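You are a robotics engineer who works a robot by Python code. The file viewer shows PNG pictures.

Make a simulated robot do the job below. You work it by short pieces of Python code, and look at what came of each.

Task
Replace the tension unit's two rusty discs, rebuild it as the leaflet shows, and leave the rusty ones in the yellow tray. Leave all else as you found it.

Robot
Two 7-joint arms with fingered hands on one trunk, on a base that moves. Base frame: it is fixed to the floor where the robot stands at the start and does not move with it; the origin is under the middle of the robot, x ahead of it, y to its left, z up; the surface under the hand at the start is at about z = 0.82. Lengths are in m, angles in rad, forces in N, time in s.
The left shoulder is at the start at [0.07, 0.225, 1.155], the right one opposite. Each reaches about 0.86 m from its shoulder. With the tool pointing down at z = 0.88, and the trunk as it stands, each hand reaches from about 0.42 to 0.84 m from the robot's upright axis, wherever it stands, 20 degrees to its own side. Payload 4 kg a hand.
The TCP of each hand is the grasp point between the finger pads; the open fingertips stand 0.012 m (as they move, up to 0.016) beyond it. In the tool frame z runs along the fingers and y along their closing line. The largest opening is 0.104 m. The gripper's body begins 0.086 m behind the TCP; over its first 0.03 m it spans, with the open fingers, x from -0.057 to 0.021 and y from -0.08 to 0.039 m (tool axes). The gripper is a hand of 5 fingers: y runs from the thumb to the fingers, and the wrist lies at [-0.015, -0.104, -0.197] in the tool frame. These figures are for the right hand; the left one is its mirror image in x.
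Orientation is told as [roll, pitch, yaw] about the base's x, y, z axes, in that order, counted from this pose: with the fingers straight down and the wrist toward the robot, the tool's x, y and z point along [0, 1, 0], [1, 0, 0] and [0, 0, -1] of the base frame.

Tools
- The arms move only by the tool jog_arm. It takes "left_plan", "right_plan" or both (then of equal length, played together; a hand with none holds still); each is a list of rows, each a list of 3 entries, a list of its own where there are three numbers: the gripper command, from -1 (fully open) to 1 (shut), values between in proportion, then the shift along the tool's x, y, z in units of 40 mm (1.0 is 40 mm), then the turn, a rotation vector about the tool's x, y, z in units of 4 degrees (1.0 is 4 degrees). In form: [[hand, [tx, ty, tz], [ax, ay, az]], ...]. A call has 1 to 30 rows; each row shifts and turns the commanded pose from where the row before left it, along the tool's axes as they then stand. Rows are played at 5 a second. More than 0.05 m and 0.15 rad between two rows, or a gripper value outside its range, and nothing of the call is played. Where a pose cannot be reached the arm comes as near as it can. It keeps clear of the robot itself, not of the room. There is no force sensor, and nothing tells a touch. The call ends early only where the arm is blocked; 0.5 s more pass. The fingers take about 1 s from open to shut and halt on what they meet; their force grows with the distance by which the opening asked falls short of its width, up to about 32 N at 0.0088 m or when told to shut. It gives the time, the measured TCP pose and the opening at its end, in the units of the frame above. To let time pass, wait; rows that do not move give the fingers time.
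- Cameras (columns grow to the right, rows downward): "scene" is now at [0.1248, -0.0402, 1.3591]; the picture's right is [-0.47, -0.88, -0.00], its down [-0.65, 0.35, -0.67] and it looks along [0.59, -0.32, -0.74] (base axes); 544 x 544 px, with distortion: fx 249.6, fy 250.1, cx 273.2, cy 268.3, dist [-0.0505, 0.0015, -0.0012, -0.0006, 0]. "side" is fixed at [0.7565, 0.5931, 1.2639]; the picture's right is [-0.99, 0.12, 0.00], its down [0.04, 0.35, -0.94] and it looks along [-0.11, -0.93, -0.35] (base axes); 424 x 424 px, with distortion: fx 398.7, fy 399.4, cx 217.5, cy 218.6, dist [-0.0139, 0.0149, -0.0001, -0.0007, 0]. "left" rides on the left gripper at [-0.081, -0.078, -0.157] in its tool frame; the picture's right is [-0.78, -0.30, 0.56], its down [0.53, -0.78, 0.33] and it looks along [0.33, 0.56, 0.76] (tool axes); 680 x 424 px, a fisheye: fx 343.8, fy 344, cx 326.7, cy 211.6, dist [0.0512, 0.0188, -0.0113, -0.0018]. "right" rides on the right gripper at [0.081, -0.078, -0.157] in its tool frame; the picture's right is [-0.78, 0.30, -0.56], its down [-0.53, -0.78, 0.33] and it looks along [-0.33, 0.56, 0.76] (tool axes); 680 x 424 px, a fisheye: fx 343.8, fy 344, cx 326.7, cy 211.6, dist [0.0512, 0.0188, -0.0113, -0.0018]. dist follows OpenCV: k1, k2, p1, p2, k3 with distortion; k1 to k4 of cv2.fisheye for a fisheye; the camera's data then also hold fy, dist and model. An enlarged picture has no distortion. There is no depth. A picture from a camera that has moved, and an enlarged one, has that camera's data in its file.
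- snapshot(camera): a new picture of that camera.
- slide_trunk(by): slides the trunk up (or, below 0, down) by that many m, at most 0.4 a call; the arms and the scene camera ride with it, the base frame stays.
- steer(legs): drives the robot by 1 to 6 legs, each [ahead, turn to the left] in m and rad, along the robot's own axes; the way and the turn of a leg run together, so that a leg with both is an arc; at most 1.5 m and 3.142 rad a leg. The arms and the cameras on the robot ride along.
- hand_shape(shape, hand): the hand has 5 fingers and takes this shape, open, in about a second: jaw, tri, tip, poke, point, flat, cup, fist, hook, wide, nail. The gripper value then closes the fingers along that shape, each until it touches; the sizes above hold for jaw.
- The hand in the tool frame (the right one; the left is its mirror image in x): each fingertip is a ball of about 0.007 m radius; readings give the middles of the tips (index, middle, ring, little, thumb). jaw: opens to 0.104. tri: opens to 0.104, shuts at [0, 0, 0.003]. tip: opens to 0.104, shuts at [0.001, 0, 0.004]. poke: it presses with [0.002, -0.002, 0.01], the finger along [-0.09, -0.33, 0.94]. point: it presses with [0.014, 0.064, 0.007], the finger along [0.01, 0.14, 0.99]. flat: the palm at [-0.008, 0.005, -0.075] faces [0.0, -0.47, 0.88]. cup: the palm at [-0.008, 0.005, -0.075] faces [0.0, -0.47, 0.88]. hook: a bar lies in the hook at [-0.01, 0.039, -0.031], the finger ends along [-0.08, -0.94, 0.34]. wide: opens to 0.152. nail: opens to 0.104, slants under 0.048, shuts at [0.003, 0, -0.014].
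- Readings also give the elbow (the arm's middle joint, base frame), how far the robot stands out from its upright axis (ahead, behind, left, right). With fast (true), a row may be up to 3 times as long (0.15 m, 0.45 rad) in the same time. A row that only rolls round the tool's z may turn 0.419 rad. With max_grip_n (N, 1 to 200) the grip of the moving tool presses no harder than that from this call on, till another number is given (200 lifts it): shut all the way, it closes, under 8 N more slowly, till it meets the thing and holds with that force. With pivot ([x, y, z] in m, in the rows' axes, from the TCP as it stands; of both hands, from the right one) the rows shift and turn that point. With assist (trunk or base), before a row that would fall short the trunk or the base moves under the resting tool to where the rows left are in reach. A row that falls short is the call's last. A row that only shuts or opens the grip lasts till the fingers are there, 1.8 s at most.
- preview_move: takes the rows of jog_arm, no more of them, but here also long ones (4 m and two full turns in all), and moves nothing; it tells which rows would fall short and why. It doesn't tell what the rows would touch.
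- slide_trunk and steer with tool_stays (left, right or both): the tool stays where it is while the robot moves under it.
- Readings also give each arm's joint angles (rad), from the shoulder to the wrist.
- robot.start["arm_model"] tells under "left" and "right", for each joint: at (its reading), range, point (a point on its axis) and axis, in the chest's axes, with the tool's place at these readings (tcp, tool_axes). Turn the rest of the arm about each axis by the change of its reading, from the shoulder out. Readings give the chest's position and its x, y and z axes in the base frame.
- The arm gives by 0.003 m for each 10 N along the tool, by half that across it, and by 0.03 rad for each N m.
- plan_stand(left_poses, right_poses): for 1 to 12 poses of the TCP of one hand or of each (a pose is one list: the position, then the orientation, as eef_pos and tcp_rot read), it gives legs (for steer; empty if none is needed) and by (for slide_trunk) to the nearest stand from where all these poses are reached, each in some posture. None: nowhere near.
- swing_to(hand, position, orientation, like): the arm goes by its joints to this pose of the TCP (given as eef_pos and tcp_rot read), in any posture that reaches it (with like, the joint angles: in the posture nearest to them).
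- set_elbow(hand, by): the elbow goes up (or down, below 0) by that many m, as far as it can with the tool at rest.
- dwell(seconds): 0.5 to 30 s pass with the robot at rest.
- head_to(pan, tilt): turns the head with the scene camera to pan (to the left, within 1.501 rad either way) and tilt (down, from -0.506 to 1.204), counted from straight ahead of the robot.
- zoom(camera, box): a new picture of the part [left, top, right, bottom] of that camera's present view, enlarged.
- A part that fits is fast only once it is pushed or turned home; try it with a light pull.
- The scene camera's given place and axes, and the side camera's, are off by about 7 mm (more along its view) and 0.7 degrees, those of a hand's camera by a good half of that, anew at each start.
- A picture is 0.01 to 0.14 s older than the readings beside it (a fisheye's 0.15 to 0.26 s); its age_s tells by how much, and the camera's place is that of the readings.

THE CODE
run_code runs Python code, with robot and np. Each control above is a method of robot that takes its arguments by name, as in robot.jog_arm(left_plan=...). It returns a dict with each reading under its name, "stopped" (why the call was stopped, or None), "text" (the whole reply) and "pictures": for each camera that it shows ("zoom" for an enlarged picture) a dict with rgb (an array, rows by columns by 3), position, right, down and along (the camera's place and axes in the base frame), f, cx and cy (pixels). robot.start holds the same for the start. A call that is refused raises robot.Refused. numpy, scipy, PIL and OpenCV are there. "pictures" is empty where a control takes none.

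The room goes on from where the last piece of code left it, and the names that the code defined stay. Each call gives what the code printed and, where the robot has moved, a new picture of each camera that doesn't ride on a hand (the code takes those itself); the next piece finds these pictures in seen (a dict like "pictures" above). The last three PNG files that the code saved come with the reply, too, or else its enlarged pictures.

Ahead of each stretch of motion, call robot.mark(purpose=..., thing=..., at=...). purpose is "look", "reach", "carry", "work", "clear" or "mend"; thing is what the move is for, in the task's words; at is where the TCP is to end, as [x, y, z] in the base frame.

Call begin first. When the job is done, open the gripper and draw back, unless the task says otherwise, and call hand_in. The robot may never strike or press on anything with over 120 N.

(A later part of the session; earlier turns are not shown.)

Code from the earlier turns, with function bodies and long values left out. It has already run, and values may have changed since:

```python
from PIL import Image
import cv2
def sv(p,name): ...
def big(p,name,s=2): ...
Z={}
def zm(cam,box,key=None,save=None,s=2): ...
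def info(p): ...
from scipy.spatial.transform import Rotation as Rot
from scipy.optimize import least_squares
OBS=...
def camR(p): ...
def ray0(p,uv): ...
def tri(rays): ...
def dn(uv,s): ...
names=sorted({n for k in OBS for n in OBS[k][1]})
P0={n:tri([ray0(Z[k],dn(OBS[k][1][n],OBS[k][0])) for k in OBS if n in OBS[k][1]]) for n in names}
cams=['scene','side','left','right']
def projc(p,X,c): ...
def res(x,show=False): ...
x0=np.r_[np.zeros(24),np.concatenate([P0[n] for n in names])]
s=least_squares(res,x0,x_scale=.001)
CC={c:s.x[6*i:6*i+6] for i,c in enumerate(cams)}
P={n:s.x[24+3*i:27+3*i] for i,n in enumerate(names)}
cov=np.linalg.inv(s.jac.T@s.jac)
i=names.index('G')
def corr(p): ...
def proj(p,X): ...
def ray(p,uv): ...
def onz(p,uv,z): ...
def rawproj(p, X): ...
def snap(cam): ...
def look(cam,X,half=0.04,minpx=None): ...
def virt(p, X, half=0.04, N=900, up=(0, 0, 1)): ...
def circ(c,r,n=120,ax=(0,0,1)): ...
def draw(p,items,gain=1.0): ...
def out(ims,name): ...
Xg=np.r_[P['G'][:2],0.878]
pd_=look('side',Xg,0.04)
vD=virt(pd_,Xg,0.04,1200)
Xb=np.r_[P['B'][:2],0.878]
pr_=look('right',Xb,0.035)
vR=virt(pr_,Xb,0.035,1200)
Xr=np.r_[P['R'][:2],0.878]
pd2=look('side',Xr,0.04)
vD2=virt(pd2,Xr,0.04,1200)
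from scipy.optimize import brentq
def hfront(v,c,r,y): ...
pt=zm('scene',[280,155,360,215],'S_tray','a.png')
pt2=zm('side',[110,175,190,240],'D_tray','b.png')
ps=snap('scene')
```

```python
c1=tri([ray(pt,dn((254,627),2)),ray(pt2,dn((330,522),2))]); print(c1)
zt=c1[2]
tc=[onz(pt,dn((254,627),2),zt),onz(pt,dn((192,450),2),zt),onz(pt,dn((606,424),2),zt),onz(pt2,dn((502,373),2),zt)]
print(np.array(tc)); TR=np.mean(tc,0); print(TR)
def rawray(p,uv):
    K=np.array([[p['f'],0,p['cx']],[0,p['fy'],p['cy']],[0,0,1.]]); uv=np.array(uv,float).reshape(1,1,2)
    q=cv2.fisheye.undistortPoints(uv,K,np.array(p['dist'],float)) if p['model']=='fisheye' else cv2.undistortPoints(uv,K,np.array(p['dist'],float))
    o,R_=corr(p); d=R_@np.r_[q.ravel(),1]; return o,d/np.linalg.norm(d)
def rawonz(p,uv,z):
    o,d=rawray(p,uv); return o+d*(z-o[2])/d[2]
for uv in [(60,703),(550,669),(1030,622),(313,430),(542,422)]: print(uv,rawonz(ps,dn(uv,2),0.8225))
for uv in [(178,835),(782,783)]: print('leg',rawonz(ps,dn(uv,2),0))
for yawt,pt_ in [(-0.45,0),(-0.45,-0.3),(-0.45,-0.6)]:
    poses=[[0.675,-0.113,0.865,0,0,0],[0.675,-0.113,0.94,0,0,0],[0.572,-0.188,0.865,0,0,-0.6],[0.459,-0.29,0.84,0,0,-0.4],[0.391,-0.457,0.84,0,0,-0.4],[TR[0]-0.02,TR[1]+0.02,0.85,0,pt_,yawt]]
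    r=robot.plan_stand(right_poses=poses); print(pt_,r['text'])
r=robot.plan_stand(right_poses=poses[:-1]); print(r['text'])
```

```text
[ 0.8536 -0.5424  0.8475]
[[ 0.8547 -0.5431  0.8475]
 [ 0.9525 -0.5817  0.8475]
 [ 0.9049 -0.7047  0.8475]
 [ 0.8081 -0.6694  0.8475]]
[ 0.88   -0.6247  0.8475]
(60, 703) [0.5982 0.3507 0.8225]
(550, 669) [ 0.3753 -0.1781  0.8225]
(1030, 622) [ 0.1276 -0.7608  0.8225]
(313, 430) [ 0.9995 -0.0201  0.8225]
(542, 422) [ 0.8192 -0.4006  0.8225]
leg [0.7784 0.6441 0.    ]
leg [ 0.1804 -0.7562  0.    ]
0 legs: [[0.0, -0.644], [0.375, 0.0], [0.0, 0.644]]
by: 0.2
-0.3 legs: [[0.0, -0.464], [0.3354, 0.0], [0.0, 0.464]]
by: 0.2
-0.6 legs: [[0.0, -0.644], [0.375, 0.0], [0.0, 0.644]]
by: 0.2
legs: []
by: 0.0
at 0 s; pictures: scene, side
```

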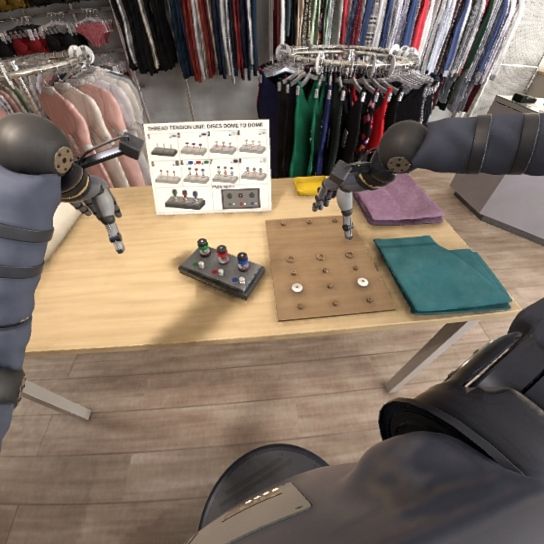

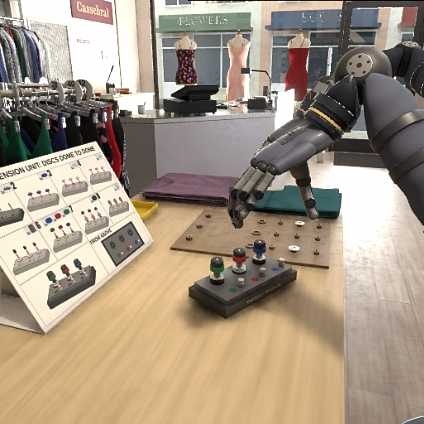

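```python
AM=robot.start['arm_model']
R0=np.array([[0,1,0],[1,0,0],[0,0,-1.]]).T
def rpy2R(rpy): return Rot.from_euler('xyz',rpy).as_matrix()@R0
def R2rpy(R_): return Rot.from_matrix(R_@R0.T).as_euler('xyz')
def rod(a,t):
    K=np.array([[0,-a[2],a[1]],[a[2],0,-a[0]],[-a[1],a[0],0]]); return np.eye(3)+np.sin(t)*K+(1-np.cos(t))*K@K
def fk(q,h='right',full=False):
    m=AM[h]; R_=np.eye(3); t=np.zeros(3); pts=[];axs=[]
    for i in range(7):
        a=np.array(m['axis'][i]); a=a/np.linalg.norm(a); p=np.array(m['point'][i])
        pts.append(R_@p+t); axs.append(R_@a)
        Ri=rod(a,q[i]-m['at'][i]); t=R_@(p-Ri@p)+t; R_=R_@Ri
    X=R_@np.array(m['tcp'])+t; Rt=R_@np.array(m['tool_axes']).T
    return (X,Rt,np.array(pts),np.array(axs)) if full else (X,Rt)
def ik(X,Rt,q0,h='right',it=60):
    rg=np.array(AM[h]['range']); q=np.array(q0,float); mid=rg.mean(1); half=(rg[:,1]-rg[:,0])/2
    for k in range(it):
        x,R_,pts,axs=fk(q,h,True)
        e=np.r_[X-x,0.3*Rot.from_matrix(Rt@R_.T).as_rotvec()]
        J=np.vstack([np.cross(axs,x-pts).T,0.3*axs.T])
        Jp=J.T@np.linalg.inv(J@J.T+1e-4*np.eye(6))
        g=-((q-mid)/half)**5*0.3 if k<it-12 else np.zeros(7)
        dq=Jp@e+(np.eye(7)-Jp@J)@g
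        dq*=min(1,0.3/max(np.abs(dq).max(),1e-9)); q=np.clip(q+dq,rg[:,0],rg[:,1])
    return q,np.linalg.norm(e),np.minimum(q-rg[:,0],rg[:,1]-q).min()
qR=np.array(robot.start['right_joint angles'])
print(fk(qR)[0])
pts=np.array(AM['right']['point']); print([np.linalg.norm(pts[a]-pts[b]) for a,b in[(1,3),(3,5)]])
def chest(bx,by,th,dz): return np.array([bx,by,1.1554+dz]),rod([0,0,1],th)
def test(b,poses):
    o,Rb=chest(*b); outp=[]
    for p in poses:
        q,e,m=ik(Rb.T@(np.array(p[:3])-o),Rb.T@rpy2R(p[3:]),qR); outp.append((round(e*1000,1),round(m,2),round(q[3],2)))
    return outp
def lean(yaw,l): return R2rpy(rod([0,0,1],yaw)@rod([0,1,0],-l)@R0)
work=[[0.675,-0.113,0.865,0,0,-0.1],[0.675,-0.113,0.94,0,0,-0.1],[0.572,-0.188,0.865,0,0,-0.5],[0.572,-0.188,0.94,0,0,-0.5],[0.459,-0.29,0.84,0,0,-0.4],[0.459,-0.29,0.92,0,0,-0.4],[0.391,-0.457,0.84,0,0,-0.5],[0.391,-0.457,0.9,0,0,-0.5]]
for b in [(0,0,0,0),(0.08,0,0,0),(0.1,0,0,0.05),(0.12,0,0,0.08),(0.15,0,0,0.1),(0.12,-0.04,-0.0,0.05),(0.12,0.0,-0.3,0.05),(0.15,-0.03,-0.39,0.05),(0.2,-0.04,-0.39,0.1)]:
    print(b,test(b,work)); print('   tray',test(b,[[0.86,-0.61,0.84,*lean(-0.5,l)] for l in (0,0.3,0.6,0.8)]))
```

```text
[ 0.4771 -0.3799 -0.1434]
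[np.float64(0.33060942212828726), np.float64(0.3105673839925887)]
(0, 0, 0, 0) [(np.float64(175.5), np.float64(0.0), np.float64(1.48)), (np.float64(123.0), np.float64(0.0), np.float64(1.47)), (np.float64(52.4), np.float64(0.0), np.float64(1.85)), (np.float64(4.8), np.float64(0.0), np.float64(1.88)), (np.float64(0.0), np.float64(0.12), np.float64(2.25)), (np.float64(0.0), np.float64(0.19), np.float64(2.32)), (np.float64(0.0), np.float64(0.28), np.float64(2.23)), (np.float64(0.0), np.float64(0.22), np.float64(2.29))]
   tray [(np.float64(426.4), np.float64(0.0), np.float64(0.03)), (np.float64(471.1), np.float64(0.0), np.float64(0.47)), (np.float64(419.2), np.float64(0.0), np.float64(0.55)), (np.float64(434.1), np.float64(0.0), np.float64(0.65))]
(0.08, 0, 0, 0) [(np.float64(106.4), np.float64(0.0), np.float64(1.77)), (np.float64(46.2), np.float64(0.0), np.float64(1.79)), (np.float64(10.9), np.float64(0.0), np.float64(2.13)), (np.float64(0.0), np.float64(0.04), np.float64(2.18)), (np.float64(0.0), np.float64(0.02), np.float64(2.5)), (np.float64(40.9), np.float64(0.0), np.float64(2.51)), (np.float64(0.0), np.float64(0.11), np.float64(2.4)), (np.float64(0.0), np.float64(0.04), np.float64(2.47))]
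   tray [(np.float64(402.6), np.float64(0.0), np.float64(0.5)), (np.float64(329.3), np.float64(0.0), np.float64(0.7)), (np.float64(291.2), np.float64(0.0), np.float64(0.82)), (np.float64(319.3), np.float64(0.0), np.float64(0.9))]
(0.1, 0, 0, 0.05) [(np.float64(144.7), np.float64(0.0), np.float64(1.82)), (np.float64(70.1), np.float64(0.0), np.float64(1.86)), (np.float64(67.7), np.float64(0.0), np.float64(2.15)), (np.float64(0.0), np.float64(0.01), np.float64(2.22)), (np.float64(21.0), np.float64(0.0), np.float64(2.45)), (np.float64(49.2), np.float64(0.0), np.float64(2.51)), (np.float64(0.0), np.float64(0.17), np.float64(2.35)), (np.float64(0.0), np.float64(0.06), np.float64(2.45))]
   tray [(np.float64(399.7), np.float64(0.0), np.float64(0.54)), (np.float64(324.3), np.float64(0.0), np.float64(0.72)), (np.float64(327.9), np.float64(0.0), np.float64(0.9)), (np.float64(364.7), np.float64(0.0), np.float64(0.97))]
(0.12, 0, 0, 0.08) [(np.float64(168.9), np.float64(0.0), np.float64(1.87)), (np.float64(86.4), np.float64(0.0), np.float64(1.91)), (np.float64(106.6), np.float64(0.0), np.float64(2.18)), (np.float64(8.2), np.float64(0.0), np.float64(2.26)), (np.float64(79.9), np.float64(0.0), np.float64(2.44)), (np.float64(53.9), np.float64(0.0), np.float64(2.51)), (np.float64(0.0), np.float64(0.21), np.float64(2.31)), (np.float64(0.0), np.float64(0.08), np.float64(2.43))]
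   tray [(np.float64(369.9), np.float64(0.0), np.float64(0.54)), (np.float64(336.0), np.float64(0.0), np.float64(0.82)), (np.float64(345.7), np.float64(0.0), np.float64(0.97)), (np.float64(386.7), np.float64(0.0), np.float64(1.04))]
(0.15, 0, 0, 0.1) [(np.float64(182.6), np.float64(0.0), np.float64(1.96)), (np.float64(94.0), np.float64(0.0), np.float64(2.01)), (np.float64(137.5), np.float64(0.0), np.float64(2.25)), (np.float64(33.9), np.float64(0.0), np.float64(2.34)), (np.float64(0.0), np.float64(0.08), np.float64(2.43)), (np.float64(70.0), np.float64(0.0), np.float64(2.51)), (np.float64(0.0), np.float64(0.22), np.float64(2.29)), (np.float64(0.0), np.float64(0.08), np.float64(2.43))]
   tray [(np.float64(346.8), np.float64(0.0), np.float64(0.66)), (np.float64(321.4), np.float64(0.0), np.float64(0.92)), (np.float64(342.6), np.float64(0.0), np.float64(1.06)), (np.float64(388.4), np.float64(0.0), np.float64(1.12))]
(0.12, -0.04, -0.0, 0.05) [(np.float64(179.4), np.float64(0.0), np.float64(1.88)), (np.float64(110.5), np.float64(0.0), np.float64(1.9)), (np.float64(114.4), np.float64(0.0), np.float64(2.2)), (np.float64(34.0), np.float64(0.0), np.float64(2.25)), (np.float64(59.7), np.float64(0.0), np.float64(2.51)), (np.float64(90.0), np.float64(0.0), np.float64(2.51)), (np.float64(0.0), np.float64(0.05), np.float64(2.47)), (np.float64(43.3), np.float64(0.0), np.float64(2.51))]
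   tray [(np.float64(278.7), np.float64(0.0), np.float64(0.58)), (np.float64(261.4), np.float64(0.0), np.float64(0.89)), (np.float64(279.1), np.float64(0.0), np.float64(1.05)), (np.float64(321.9), np.float64(0.0), np.float64(1.11))]
(0.12, 0.0, -0.3, 0.05) [(np.float64(300.7), np.float64(0.0), np.float64(1.82)), (np.float64(244.8), np.float64(0.0), np.float64(1.81)), (np.float64(205.2), np.float64(0.0), np.float64(2.08)), (np.float64(138.1), np.float64(0.0), np.float64(2.1)), (np.float64(73.7), np.float64(0.0), np.float64(2.34)), (np.float64(0.0), np.float64(0.05), np.float64(2.45)), (np.float64(0.0), np.float64(0.23), np.float64(2.28)), (np.float64(0.0), np.float64(0.13), np.float64(2.38))]
   tray [(np.float64(478.4), np.float64(0.0), np.float64(0.58)), (np.float64(410.9), np.float64(0.0), np.float64(0.7)), (np.float64(419.2), np.float64(0.0), np.float64(0.88)), (np.float64(453.1), np.float64(0.0), np.float64(0.96))]
(0.15, -0.03, -0.39, 0.05) [(np.float64(358.9), np.float64(0.0), np.float64(1.93)), (np.float64(305.7), np.float64(0.0), np.float64(1.91)), (np.float64(269.3), np.float64(0.0), np.float64(2.16)), (np.float64(206.0), np.float64(0.0), np.float64(2.16)), (np.float64(138.3), np.float64(0.0), np.float64(2.4)), (np.float64(29.2), np.float64(0.0), np.float64(2.49)), (np.float64(0.0), np.float64(0.07), np.float64(2.36)), (np.float64(0.0), np.float64(0.05), np.float64(2.47))]
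   tray [(np.float64(449.0), np.float64(0.0), np.float64(0.68)), (np.float64(398.6), np.float64(0.0), np.float64(0.86)), (np.float64(414.7), np.float64(0.0), np.float64(1.03)), (np.float64(451.9), np.float64(0.0), np.float64(1.1))]
(0.2, -0.04, -0.39, 0.1) [(np.float64(389.8), np.float64(0.0), np.float64(2.07)), (np.float64(323.4), np.float64(0.0), np.float64(2.06)), (np.float64(324.3), np.float64(0.0), np.float64(2.3)), (np.float64(245.8), np.float64(0.0), np.float64(2.32)), (np.float64(237.9), np.float64(0.0), np.float64(2.5)), (np.float64(142.1), np.float64(0.0), np.float64(2.51)), (np.float64(0.0), np.float64(0.17), np.float64(2.35)), (np.float64(0.0), np.float64(0.02), np.float64(2.49))]
   tray [(np.float64(395.5), np.float64(0.0), np.float64(0.81)), (np.float64(381.2), np.float64(0.0), np.float64(1.03)), (np.float64(414.0), np.float64(0.0), np.float64(1.18)), (np.float64(460.8), np.float64(0.0), np.float64(1.24))]
at 0 s; pictures: none, as the robot has not moved
```

```python
def ik(X,Rt,q0,h='right',w=0.002):
    rg=np.array(AM[h]['range']); mid=rg.mean(1); half=(rg[:,1]-rg[:,0])/2
    def f(q):
        x,R_=fk(q,h); return np.r_[x-X,0.3*Rot.from_matrix(R_@Rt.T).as_rotvec(),w*((q-mid)/half)**4]
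    s=least_squares(f,np.clip(q0,rg[:,0]+1e-3,rg[:,1]-1e-3),bounds=(rg[:,0],rg[:,1]),max_nfev=60,xtol=1e-5,ftol=1e-6)
    q=s.x; return q,np.linalg.norm(s.fun[:6]),np.minimum(q-rg[:,0],rg[:,1]-q).min()
def test(b,poses,v=False):
    o,Rb=chest(*b); outp=[]
    for p in poses:
        q,e,m=ik(Rb.T@(np.array(p[:3])-o),Rb.T@rpy2R(p[3:]),np.array([0.8,1.2,-0.3,1.6,1.2,-1.0,0.5])); outp.append('%.0f/%.2f'%(e*1000,m))
        if v: print(q,fk(q,full=True)[2][3])
    return ' '.join(outp)
print(test((0,0,0,0),work,True))
import time; t0=time.time()
for b in [(0,0,0,-0.1),(0.08,0,0,0),(0.1,0,0,0.05),(0.15,0,0,0.1),(0.1,0,0.3,0.0),(0.12,0.0,-0.3,0.05),(0.2,-0.04,-0.39,0.1)]:
    print(b,test(b,work),'   tray',test(b,[[0.86,-0.61,0.84,*lean(-0.5,l)] for l in (0,0.3,0.6,0.8)]))
print(time.time()-t0)
```

```text
[ 1.2533  0.4438 -1.3588  1.3779  0.7135 -1.2519  1.0909] [ 0.3623 -0.3488 -0.0915]
[ 1.416   0.4638 -1.3874  1.4204  0.8547 -1.3359  1.0793] [ 0.3707 -0.3548 -0.0431]
[ 1.3593  0.7045 -1.5909  1.8373  0.7288 -1.5291  1.6954] [ 0.3283 -0.4232 -0.0557]
[ 1.6997  0.7047 -1.7903  1.8785  0.9792 -1.4968  1.7365] [ 0.3323 -0.4236  0.0298]
[ 0.8461  1.1645 -1.19    2.2489  0.5305 -1.4462  1.5037] [ 0.1852 -0.5206 -0.0921]
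[ 1.4396  1.2297 -1.5723  2.3222  0.8063 -1.4769  1.5482] [ 0.198  -0.5291 -0.0167]
[ 0.5136  1.7412 -1.0607  2.2282  0.5821 -0.8824  1.5404] [ 0.0593 -0.553   0.0387]
[ 0.6946  1.8288 -1.0462  2.2891  0.8122 -0.9471  1.3756] [ 0.0344 -0.5483  0.0584]
0/0.76 0/0.67 0/0.48 0/0.51 0/0.26 0/0.19 0/0.29 0/0.22
(0, 0, 0, -0.1) 0/0.68 0/0.68 0/0.51 0/0.49 0/0.18 0/0.21 0/0.21 0/0.21    tray 114/0.09 75/0.09 48/0.09 40/0.09
(0.08, 0, 0, 0) 0/0.62 0/0.66 0/0.38 0/0.33 0/0.02 19/0.00 0/0.11 0/0.04    tray 63/0.09 26/0.09 5/0.10 4/0.10
(0.1, 0, 0, 0.05) 0/0.64 0/0.61 0/0.38 0/0.29 0/0.06 24/0.00 0/0.17 0/0.06    tray 58/0.09 23/0.09 7/0.10 10/0.10
(0.15, 0, 0, 0.1) 0/0.62 0/0.53 0/0.32 0/0.18 0/0.08 37/0.00 0/0.22 0/0.08    tray 34/0.09 3/0.11 0/0.41 0/0.21
(0.1, 0, 0.3, 0.0) 0/0.43 0/0.38 0/0.08 0/0.03 49/0.00 77/0.00 0/0.09 0/0.01    tray 17/0.09 0/0.64 0/0.84 0/0.84
(0.12, 0.0, -0.3, 0.05) 0/0.62 0/0.63 0/0.47 0/0.47 0/0.19 0/0.06 0/0.23 0/0.13    tray 91/0.09 58/0.09 42/0.09 44/0.09
(0.2, -0.04, -0.39, 0.1) 0/0.51 0/0.51 0/0.30 0/0.36 0/0.15 11/0.00 0/0.17 0/0.02    tray 43/0.09 12/0.09 1/0.15 7/0.09
22.92235493659973
at 0 s; pictures: none, as the robot has not moved
```

```python
from scipy.ndimage import map_coordinates, gaussian_filter
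def edges(p,U,Nn,srch,sig=1.0,pol=None,minmag=2.0):
    # strongest colour edge along the normals Nn at pixels U
    if 'sm' not in p or p.get('smsig')!=sig:
        p['sm']=np.stack([gaussian_filter(p['rgb'][...,c].astype(np.float32),sig) for c in range(3)],-1); p['smsig']=sig
    t=np.arange(-srch,srch+.01,0.25)
    Q=U[:,None,:]+t[None,:,None]*Nn[:,None,:]
    V=np.stack([map_coordinates(p['sm'][...,c],[Q[...,1],Q[...,0]],order=1,mode='nearest') for c in range(3)],-1)
    G=(V[:,4:]-V[:,:-4]); tt=t[2:-2]
    M=np.linalg.norm(G,axis=-1) if pol is None else G@np.array(pol,float)/np.linalg.norm(pol)
    Mw=M*np.exp(-0.5*(tt/(srch*0.9))**2)
    k=Mw.argmax(1); ok=(k>1)&(k<len(tt)-2)
    off=np.zeros(len(U)); mag=M[np.arange(len(U)),k]
    for i in np.where(ok)[0]:
        lo=k[i]
        while lo>0 and M[i,lo-1]>0.6*mag[i] and k[i]-lo<8: lo-=1
        hi=k[i]
        while hi<len(tt)-1 and M[i,hi+1]>0.6*mag[i] and hi-k[i]<8: hi+=1
        w=M[i,lo:hi+1]-0.6*mag[i]+1e-6; off[i]=(w*tt[lo:hi+1]).sum()/w.sum()
    H,W=p['rgb'].shape[:2]
    ok&=(mag>minmag)&(U[:,0]>3)&(U[:,1]>3)&(U[:,0]<W-4)&(U[:,1]<H-4)
    return U+off[:,None]*Nn,ok,mag
def nrm(U):
    T=np.roll(U,-1,0)-np.roll(U,1,0); Nn=np.c_[T[:,1],-T[:,0]]; Nn/=np.linalg.norm(Nn,axis=1)[:,None]
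    return Nn*np.sign(((U-U.mean(0))*Nn).sum())
def fitcirc2d(p,c,r,srch_mm=(1.0,0.5,0.3),pol=None,sel=None,fitr=True):
    # fit a level circle (x,y,r) at the height of c in one picture
    x=np.r_[c[:2],r]; z=c[2]; o,_=corr(p)
    for sm in srch_mm:
        X=circ([x[0],x[1],z],x[2],90); U=proj(p,X); Nn=nrm(U); ppm=np.ptp(U,axis=0).max()/(2000*x[2])
        E,ok,mag=edges(p,U,Nn,max(2.5,sm*ppm),pol=pol)
        if sel is not None:
            d=(o-X.mean(0))[:2]; d/=np.linalg.norm(d); ca=((X[:,:2]-x[:2])@d)/x[2]; ok&=(ca>=sel[0])&(ca<=sel[1])
        if ok.sum()<12: return None
        f=lambda y:((proj(p,circ([y[0],y[1],z],y[2] if fitr else r,90))-E)*Nn).sum(1)[ok]
        s=least_squares(f,x,x_scale=.001,loss='cauchy',f_scale=0.5); x=s.x
        if not fitr: x[2]=r
    return dict(c=np.r_[x[:2],z],r=x[2],n=int((np.abs(s.fun)<1).sum()),med=np.median(np.abs(s.fun)),uv=proj(p,np.r_[x[:2],z])[0],E=E[ok])
LM={'G':.0021,'R':.0021,'B':.0021,'g':.008,'r':.008,'b':.008}
VIS={'left':['G','R','B','g','r','b'],'right':['G','R','B','g','r','b','R1','R2','B1','B3'],'scene':['G','R','B','g','r','b','R1','R2','R3','B1','B3'],'side':['G','R','B','g','r','b','R2','R3','B1','B3']}
LM.update({'R1':.0125,'R2':.0125,'R3':.0125,'B1':.014,'B3':.014})
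OB0=[]; tiles=[]
for cam in cams:
    for n in VIS[cam]:
        c=P[n].copy()
        if n in('B1','B3'): c[2]=0.8375
        p=look(cam,c,0.02,minpx={'left':57,'right':57,'scene':45,'side':35}[cam])
        f=fitcirc2d(p,c,LM[n],pol=(-1,-1,-1) if n in('G','R','B','B1','B3') else None,sel=(-1,0.2) if n in('R1','R2','R3','B1','B3') and cam in('scene','side') else None)
        if f is None: print(cam,n,'none'); continue
        print(cam,n,(f['c']-c)[:2]*1000,round(f['r']*1000,2),f['n'],round(f['med'],2))
        OB0.append((p,n,f))
        v=virt(p,c,0.018,200,up=(0,0,1)); tiles.append(draw(v,[(circ(f['c'],f['r'],24),(255,0,255))]))
while len(tiles)%7: tiles.append(np.zeros_like(tiles[0]))
Image.fromarray(np.vstack([np.hstack(tiles[i:i+7]) for i in range(0,len(tiles),7)])).save('a.png')
```

```text
scene G [-0.6823  0.3022] 2.55 82 0.37
scene R [ 0.0754 -0.0079] 2.04 67 0.08
scene B [ 0.0412 -0.0877] 2.06 73 0.09
scene g [-0.0015  0.0228] 8.02 90 0.07
scene r [0.128  0.1366] 7.95 88 0.08
scene b [0.0767 0.1309] 7.97 90 0.1
scene R1 [ 0.1617 -0.3004] 12.83 47 0.26
scene R2 [ 0.0965 -0.8522] 12.82 51 0.24
scene R3 [ 0.1672 -0.6732] 12.84 49 0.15
scene B1 [ 0.6525 -0.5409] 14.02 51 0.05
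scene B3 [ 0.4087 -0.8257] 14.05 50 0.04
side G [0.1434 0.4349] 1.96 79 0.06
side R [-0.025   0.3339] 1.98 74 0.07
side B [-0.0696  0.6885] 1.94 90 0.03
side g [-0.0241  0.4245] 7.99 90 0.14
side r [0.1617 0.4136] 8.01 90 0.12
side b [0.2326 0.7907] 8.0 90 0.1
side R2 [-0.3307 -0.9267] 12.97 47 0.14
side R3 [-0.2111 -0.3481] 12.95 51 0.14
side B1 [-0.6204 -1.5745] 13.99 51 0.06
side B3 [-0.769  -1.8729] 13.94 51 0.15
left G [ 0.2769 -0.0978] 1.99 90 0.05
left R [ 0.1985 -0.2016] 1.98 90 0.06
left B [ 0.1864 -0.1179] 1.98 90 0.08
left g [-0.2538 -0.0288] 7.96 90 0.12
left r [ 0.0925 -0.0193] 7.93 90 0.1
left b [ 0.1751 -0.0884] 7.94 90 0.1
right G [0.4031 0.0909] 2.0 77 0.04
right R [ 0.1055 -0.0582] 2.01 79 0.05
right B [-0.0933 -0.0314] 2.01 76 0.06
right g [-0.0118 -0.087 ] 7.99 66 0.11
right r [0.2241 0.1797] 7.94 75 0.1
right b [ 0.0594 -0.0721] 7.95 81 0.12
right R1 [-0.0931  0.0206] 12.92 90 0.12
right R2 [-0.1016 -0.3054] 12.93 90 0.16
right B1 [ 0.1814 -0.026 ] 14.02 90 0.08
right B3 [-0.0362 -0.2483] 14.04 90 0.09
at 0 s; pictures: a.png
```

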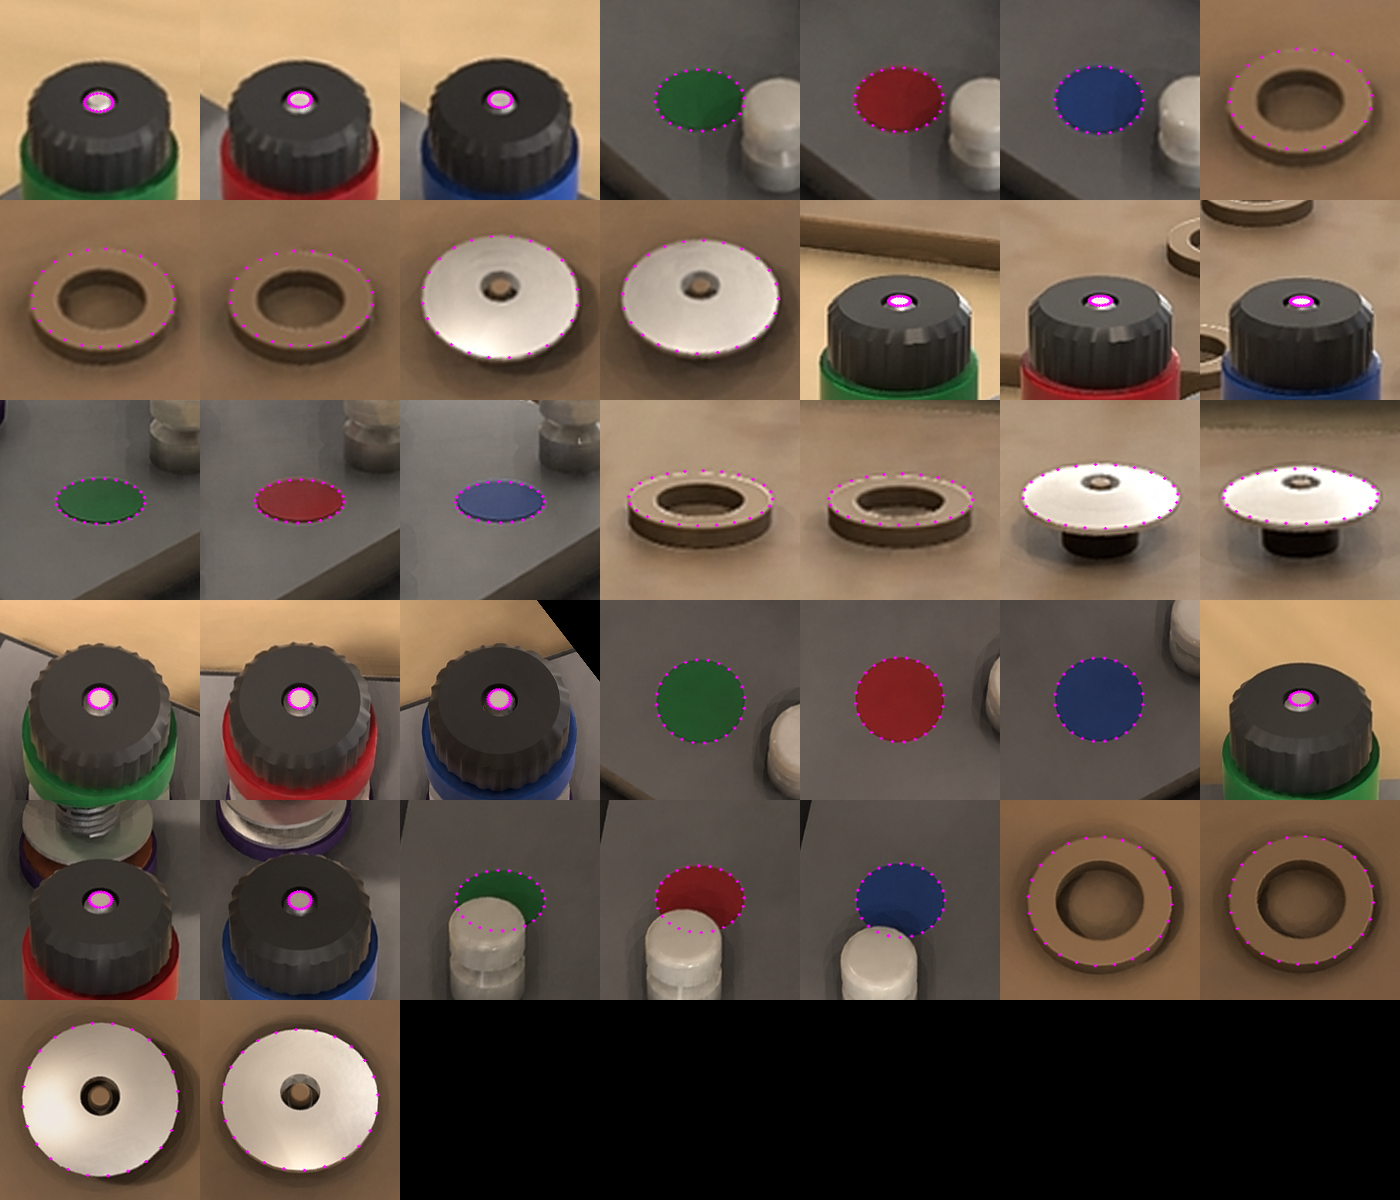

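```python
FINE=[(p,{'B1':'dB1','B3':'dB3'}.get(n,n),f['uv']) for p,n,f in OB0 if not (p['cam']=='scene' and n=='G')]
P['dB1']=np.r_[P['B1'][:2],.8383]; P['dB3']=np.r_[P['B3'][:2],.8383]
names=sorted(P)
COARSE=[(Z[k],n,dn(uv,s_)) for k,(s_,o) in OBS.items() for n,uv in o.items()]
GRPS=(['G','R','B'],['g','r','b'],['cfb','cbg','cfg','cbb'],['A1','A2','A3','B1','B2','B3','C1','C2','C3'],['R1','R2','R3'],['H1','H2','H3'],['knl','knr','kfl'],['gg','gr','gb'],['dB1','dB3'])
def res(x,show=False):
    C={c:x[6*i:6*i+6] for i,c in enumerate(cams)}; P={n:x[24+3*i:27+3*i] for i,n in enumerate(names)}
    r=[]
    for lst,sg in((COARSE,0.7),(FINE,0.25)):
        for p,n,uv in lst:
            e=projc(p,P[n],C[p['cam']])[0]-uv; r+=list(e/sg)
            if show and np.abs(e).max()>2*sg: print(p['cam'],n,e)
    for c in cams:
        f=1 if c in('scene','side') else .55
        r+=list(C[c][:3]/(np.array([.004,.004,.007])*f))+list(C[c][3:]/(.007*f))
    for grp in GRPS:
        zz=np.array([P[n][2] for n in grp]); r+=list((zz-zz.mean())/.0001)
    r+=list((P['G']+P['B']-2*P['R'])/.0001)
    r+=[(np.linalg.norm(P[a+'1']-P[a+'3'])-0.18)/.0005 for a in 'ABCRH']
    return np.array(r)
x0=np.r_[np.concatenate([CC[c] for c in cams]),np.concatenate([P[n] for n in names])]
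s=least_squares(res,x0,x_scale=.001,loss='soft_l1',f_scale=2); res(s.x,True); print(s.cost,len(s.fun))
for i,c in enumerate(cams): CC[c]=s.x[6*i:6*i+6]; print(c,CC[c])
P={n:s.x[24+3*i:27+3*i] for i,n in enumerate(names)}
for n in names: print(n,P[n])
print(np.linalg.norm(P['G']-P['B'])/2)
PM={n:P[n].copy() for n in P}; CC0={c:CC[c].copy() for c in CC}
robot.mark(purpose='reach',thing='tension unit',at=[0.608,-0.38,1.012])
r=robot.steer(legs=[[0.13,0.0]]); print(r['text'])
r=robot.hand_shape(shape='tri',hand='right'); print(r['text'])
```

```text
left gg [ 0.2608 -1.4628]
scene cfg [-0.1003 -1.5302]
46.86226472434201 345
scene [ 0.0025 -0.0031  0.0058  0.0022 -0.0035  0.0007]
side [-0.0012  0.0024 -0.002  -0.0016  0.0017  0.0012]
left [0.0003 0.0058 0.0019 0.002  0.0028 0.005 ]
right [ 0.0031 -0.0013 -0.0013  0.0018 -0.0019 -0.0014]
A1 [ 0.4071 -0.2692  0.8405]
A2 [ 0.3733 -0.3522  0.8405]
A3 [ 0.3391 -0.4355  0.8405]
B [ 0.5721 -0.1888  0.9066]
B1 [ 0.4589 -0.2904  0.8406]
B2 [ 0.4251 -0.3737  0.8406]
B3 [ 0.391  -0.4573  0.8406]
C1 [ 0.5107 -0.3114  0.8405]
C2 [ 0.4768 -0.3943  0.8406]
C3 [ 0.4428 -0.4781  0.8406]
G [ 0.6751 -0.1134  0.9066]
H1 [ 0.7178 -0.3962  0.8381]
H2 [ 0.684  -0.4795  0.8381]
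H3 [ 0.6498 -0.5629  0.8381]
R [ 0.6236 -0.1511  0.9066]
R1 [ 0.5624 -0.3328  0.8332]
R2 [ 0.5285 -0.4162  0.8332]
R3 [ 0.4945 -0.4996  0.8331]
b [ 0.5451 -0.1519  0.8565]
cbb [ 0.561  -0.234   0.8562]
cbg [ 0.722  -0.1162  0.8562]
cfb [ 0.5046 -0.1572  0.8562]
cfg [ 0.6649 -0.0398  0.8562]
dB1 [ 0.459  -0.2904  0.8377]
dB3 [ 0.3909 -0.4573  0.8377]
g [ 0.6481 -0.0764  0.8565]
gb [ 0.5271 -0.1648  0.8715]
gg [ 0.6301 -0.0894  0.8715]
gr [ 0.5789 -0.127   0.8715]
kfl [ 0.7696 -0.353   0.828 ]
knl [ 0.4005 -0.2023  0.828 ]
knr [ 0.2876 -0.4794  0.828 ]
r [ 0.5966 -0.1141  0.8566]
0.06384635150419157
time: 1.9
left_eef_pos: [0.7361, 0.0488, 1.0554]
left_tcp_rot: [0.0, 0.0, 0.001]
left_opening: 0.1038
left_shape: jaw
left_fingertips: [[-0.0058, 0.0573, 0.0027], [0.011, 0.0589, 0.0042], [0.028, 0.0603, 0.0002], [0.0427, 0.0571, -0.018], [0.0001, -0.0589, 0.0022]]
left_joint angles: [1.162, 0.11, -0.656, 1.604, 0.417, -1.941, 0.712]
left_elbow: [0.5048, 0.2509, 1.0399]
right_eef_pos: [0.6062, -0.3802, 1.0112]
right_tcp_rot: [0.0, 0.0, 0.003]
right_opening: 0.1036
right_shape: jaw
right_fingertips: [[0.006, 0.0584, 0.003], [-0.0103, 0.0593, 0.0038], [-0.028, 0.0587, 0.001], [-0.0432, 0.0568, -0.0193], [0.0, -0.0594, 0.002]]
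right_joint angles: [-0.094, 1.983, 0.023, 2.107, 1.454, -0.771, 0.75]
right_elbow: [0.232, -0.5289, 1.2855]
trunk travel left (down, up): [-0.65, 0.29]
robot x, y, heading: [0.1278, -0.0004, 0.001]
stands out: [0.684, 0.27, 0.318, 0.606]
chest position: [0.1276, 0.0004, 1.1549]
chest axes: [[1.0, 0.0013, 0.0007], [-0.0013, 1.0, 0.0001], [-0.0007, -0.0001, 1.0]]
head pan, tilt: [-0.492, 0.833]
time: 2.8
left_eef_pos: [0.7378, 0.0473, 1.0546]
left_tcp_rot: [0.0, 0.002, 0.001]
left_opening: 0.1038
left_shape: jaw
left_fingertips: [[-0.0058, 0.0573, 0.0027], [0.011, 0.0589, 0.0042], [0.028, 0.0603, 0.0002], [0.0427, 0.0571, -0.018], [0.0001, -0.0589, 0.0022]]
left_joint angles: [1.162, 0.112, -0.656, 1.604, 0.417, -1.941, 0.712]
left_elbow: [0.5048, 0.2509, 1.0399]
right_eef_pos: [0.6063, -0.3791, 1.0113]
right_tcp_rot: [0.0, 0.0, 0.003]
right_opening: 0.102
right_shape: tri
right_fingertips: [[0.0079, 0.0581, 0.003], [-0.0091, 0.0592, 0.0033], [-0.0252, -0.0061, -0.0507], [-0.0371, -0.0082, -0.0561], [0.0, -0.0594, 0.002]]
right_joint angles: [-0.093, 1.983, 0.023, 2.107, 1.452, -0.771, 0.752]
right_elbow: [0.232, -0.5289, 1.2855]
trunk travel left (down, up): [-0.65, 0.29]
robot x, y, heading: [0.1278, -0.0004, 0.001]
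stands out: [0.685, 0.27, 0.318, 0.606]
chest position: [0.1295, 0.0004, 1.1549]
chest axes: [[1.0, 0.0013, -0.0002], [-0.0013, 1.0, 0.0002], [0.0002, -0.0002, 1.0]]
head pan, tilt: [-0.492, 0.833]
at 3 s; pictures: scene, side
```

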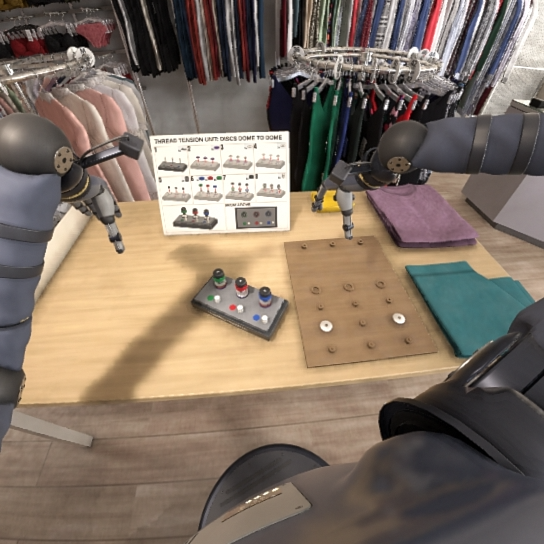

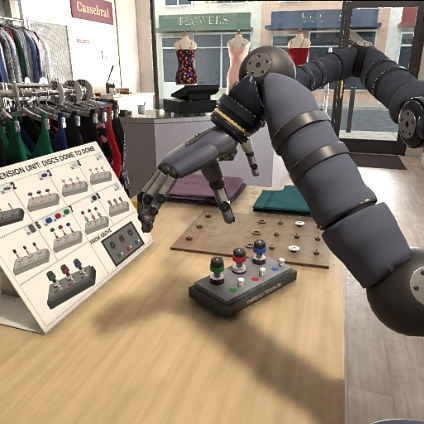

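```python
YAW=-0.25; RW=rpy2R([0,0,YAW])
CMD=dict(p=np.array([0.6066,-0.3797,1.0116]),R=rpy2R([0,0,0.0015]),g=-1.0)
def gv(w): return float(np.clip(1-2*w/0.104,-1,1))
def plan(wps,acc=0.012):
    # wps: dicts p, R, g, v (m a row on the way to it), c (corner radius at it)
    W=[dict(p=CMD['p'],R=CMD['R'],g=CMD['g'],c=0,v=0)]
    for w in wps:
        W.append(dict(p=np.array(w.get('p',W[-1]['p']),float),R=w.get('R',W[-1]['R']),g=w.get('g',W[-1]['g']),v=w.get('v',0.04),c=w.get('c',0)))
    n=len(W); Ls=[np.linalg.norm(W[i+1]['p']-W[i]['p']) for i in range(n-1)]
    def lin(u):
        i=min(int(u),n-2); t=u-i; return W[i]['p']*(1-t)+W[i+1]['p']*t
    us=np.linspace(0,n-1,400*(n-1)+1); Ps=np.array([lin(u) for u in us])
    for i in range(1,n-1):
        c=W[i]['c']
        if c>0:
            a=min(c/Ls[i-1],0.5 if (i>1 and W[i-1]['c']>0) else 1); b=min(c/Ls[i],0.5 if (i<n-2 and W[i+1]['c']>0) else 1)
            A,B_,C_=lin(i-a),W[i]['p'],lin(i+b); m=(us>=i-a)&(us<=i+b); t=np.where(us[m]<i,0.5*(us[m]-i+a)/a,0.5+0.5*(us[m]-i)/b)[:,None]
            Ps[m]=(1-t)**2*A+2*t*(1-t)*B_+t**2*C_
    ang=[np.linalg.norm(Rot.from_matrix(W[i]['R'].T@W[i+1]['R']).as_rotvec()) for i in range(n-1)]
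    seg=np.minimum(us[:-1].astype(int),n-2)
    ds=np.maximum(np.maximum(np.linalg.norm(np.diff(Ps,axis=0),axis=1),np.array(ang)[seg]/400*0.33),1e-9)
    v=np.r_[np.array([W[i+1]['v'] for i in seg]),0.0]; v[0]=0
    for k in range(len(ds)): v[k+1]=min(v[k+1],np.sqrt(v[k]**2+2*acc*ds[k]))
    for k in range(len(ds)-1,-1,-1): v[k]=min(v[k],np.sqrt(v[k+1]**2+2*acc*ds[k]))
    T=np.r_[0,np.cumsum(2*ds/(v[1:]+v[:-1]))]; N=max(1,int(np.ceil(T[-1])))
    poses=[]
    for k in range(1,N+1):
        t=T[-1]*k/N; u=np.interp(t,T,us); p=np.array([np.interp(t,T,Ps[:,j]) for j in range(3)]); i=min(int(u),n-2); f=u-i
        R_=W[i]['R']@Rot.from_rotvec(f*Rot.from_matrix(W[i]['R'].T@W[i+1]['R']).as_rotvec()).as_matrix()
        poses.append((p,R_,W[i]['g']*(1-f)+W[i+1]['g']*f))
    return poses
def torows(poses):
    p,R_=CMD['p'],CMD['R']; rows=[]
    for q,Q,g in poses:
        rows.append([float(np.clip(g,-1,1)),(R_.T@(q-p)/0.04).tolist(),(Rot.from_matrix(R_.T@Q).as_rotvec()/np.radians(4)).tolist()]); p,R_=q,Q
    return rows
LOG=[]; LAST={}
def rep(r):
    LAST.clear(); LAST.update(r)
    e=np.array(r['right_eef_pos'])-CMD['p']; er=Rot.from_matrix(rpy2R(r['right_tcp_rot'])@CMD['R'].T).as_rotvec()
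    LOG.append((CMD['p'].copy(),e,er))
    print('t',r['time'],'cmd',CMD['p'],'err mm',np.round(e*1000,1),'rot',np.round(er,3),'open',r['right_opening'],'stopped',r['stopped'],'chest z',r['chest position'][2])
    print('  tips',np.round(np.array(r['right_fingertips'])[[0,1,4]]*1000,1).tolist(),'q',r['right_joint angles'])
    ln=[l for l in r['text'].split('\n') if ':' not in l[:32]]
    if ln: print('  ',ln)
def play(poses,**kw):
    while poses:
        ch,poses=poses[:30],poses[30:]
        r=robot.jog_arm(right_plan=torows(ch),**kw)
        CMD.update(p=ch[-1][0].copy(),R=ch[-1][1],g=ch[-1][2]); rep(r)
        if r['stopped']: print(r['text']); raise RuntimeError('stopped')
    return r
def go(wps,**kw): return play(plan(wps),**kw)
def hold(g,n=1): return [(CMD['p'].copy(),CMD['R'],g)]*n
def prev(wps): 
    ps=plan(wps); print(len(ps),'rows',robot.preview_move(right_plan=torows(ps[:30]))['text'])
tgt=np.r_[P['B'][:2],P['B'][2]+0.028]
w=[dict(p=tgt+[0.003,-0.02,0.03],R=RW,g=gv(0.05),c=0.05),dict(p=tgt,g=gv(0.046),v=0.02)]
prev(w)
robot.mark(purpose='reach',thing='black knob of the blue post',at=[tgt[0],tgt[1],0.904])
r=go(w)
pr=snap('right'); pl=snap('left'); big(pr,'a.png'); big(pl,'b.png')
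pd_=look('side',tgt+[0,0,-0.015],0.07); big(pd_,'c.png')
```

```text
10 rows every row is in reach
right fingertips at the last pose, as now bent (base frame): [[0.63, -0.195, 0.932], [0.627, -0.212, 0.93], [0.558, -0.211, 0.985], [0.555, -0.223, 0.99], [0.515, -0.174, 0.932]]
t 5.3 cmd [ 0.5721 -0.1888  0.9346] err mm [-1.2  0.6 -1.1] rot [-0.002  0.004  0.001] open 0.0461 stopped None chest z 1.1544
  tips [[9.4, 29.6, 4.5], [-9.2, 30.1, 3.9], [0.0, -31.4, 3.1]] q [-0.892, 2.44, 0.712, 2.389, 0.97, -1.155, 2.042]
   ["right joints allow a turn about the tool's z of: [0.698, -1.047]"]
at 5 s; pictures: scene, side, a.png, b.png, c.png
```

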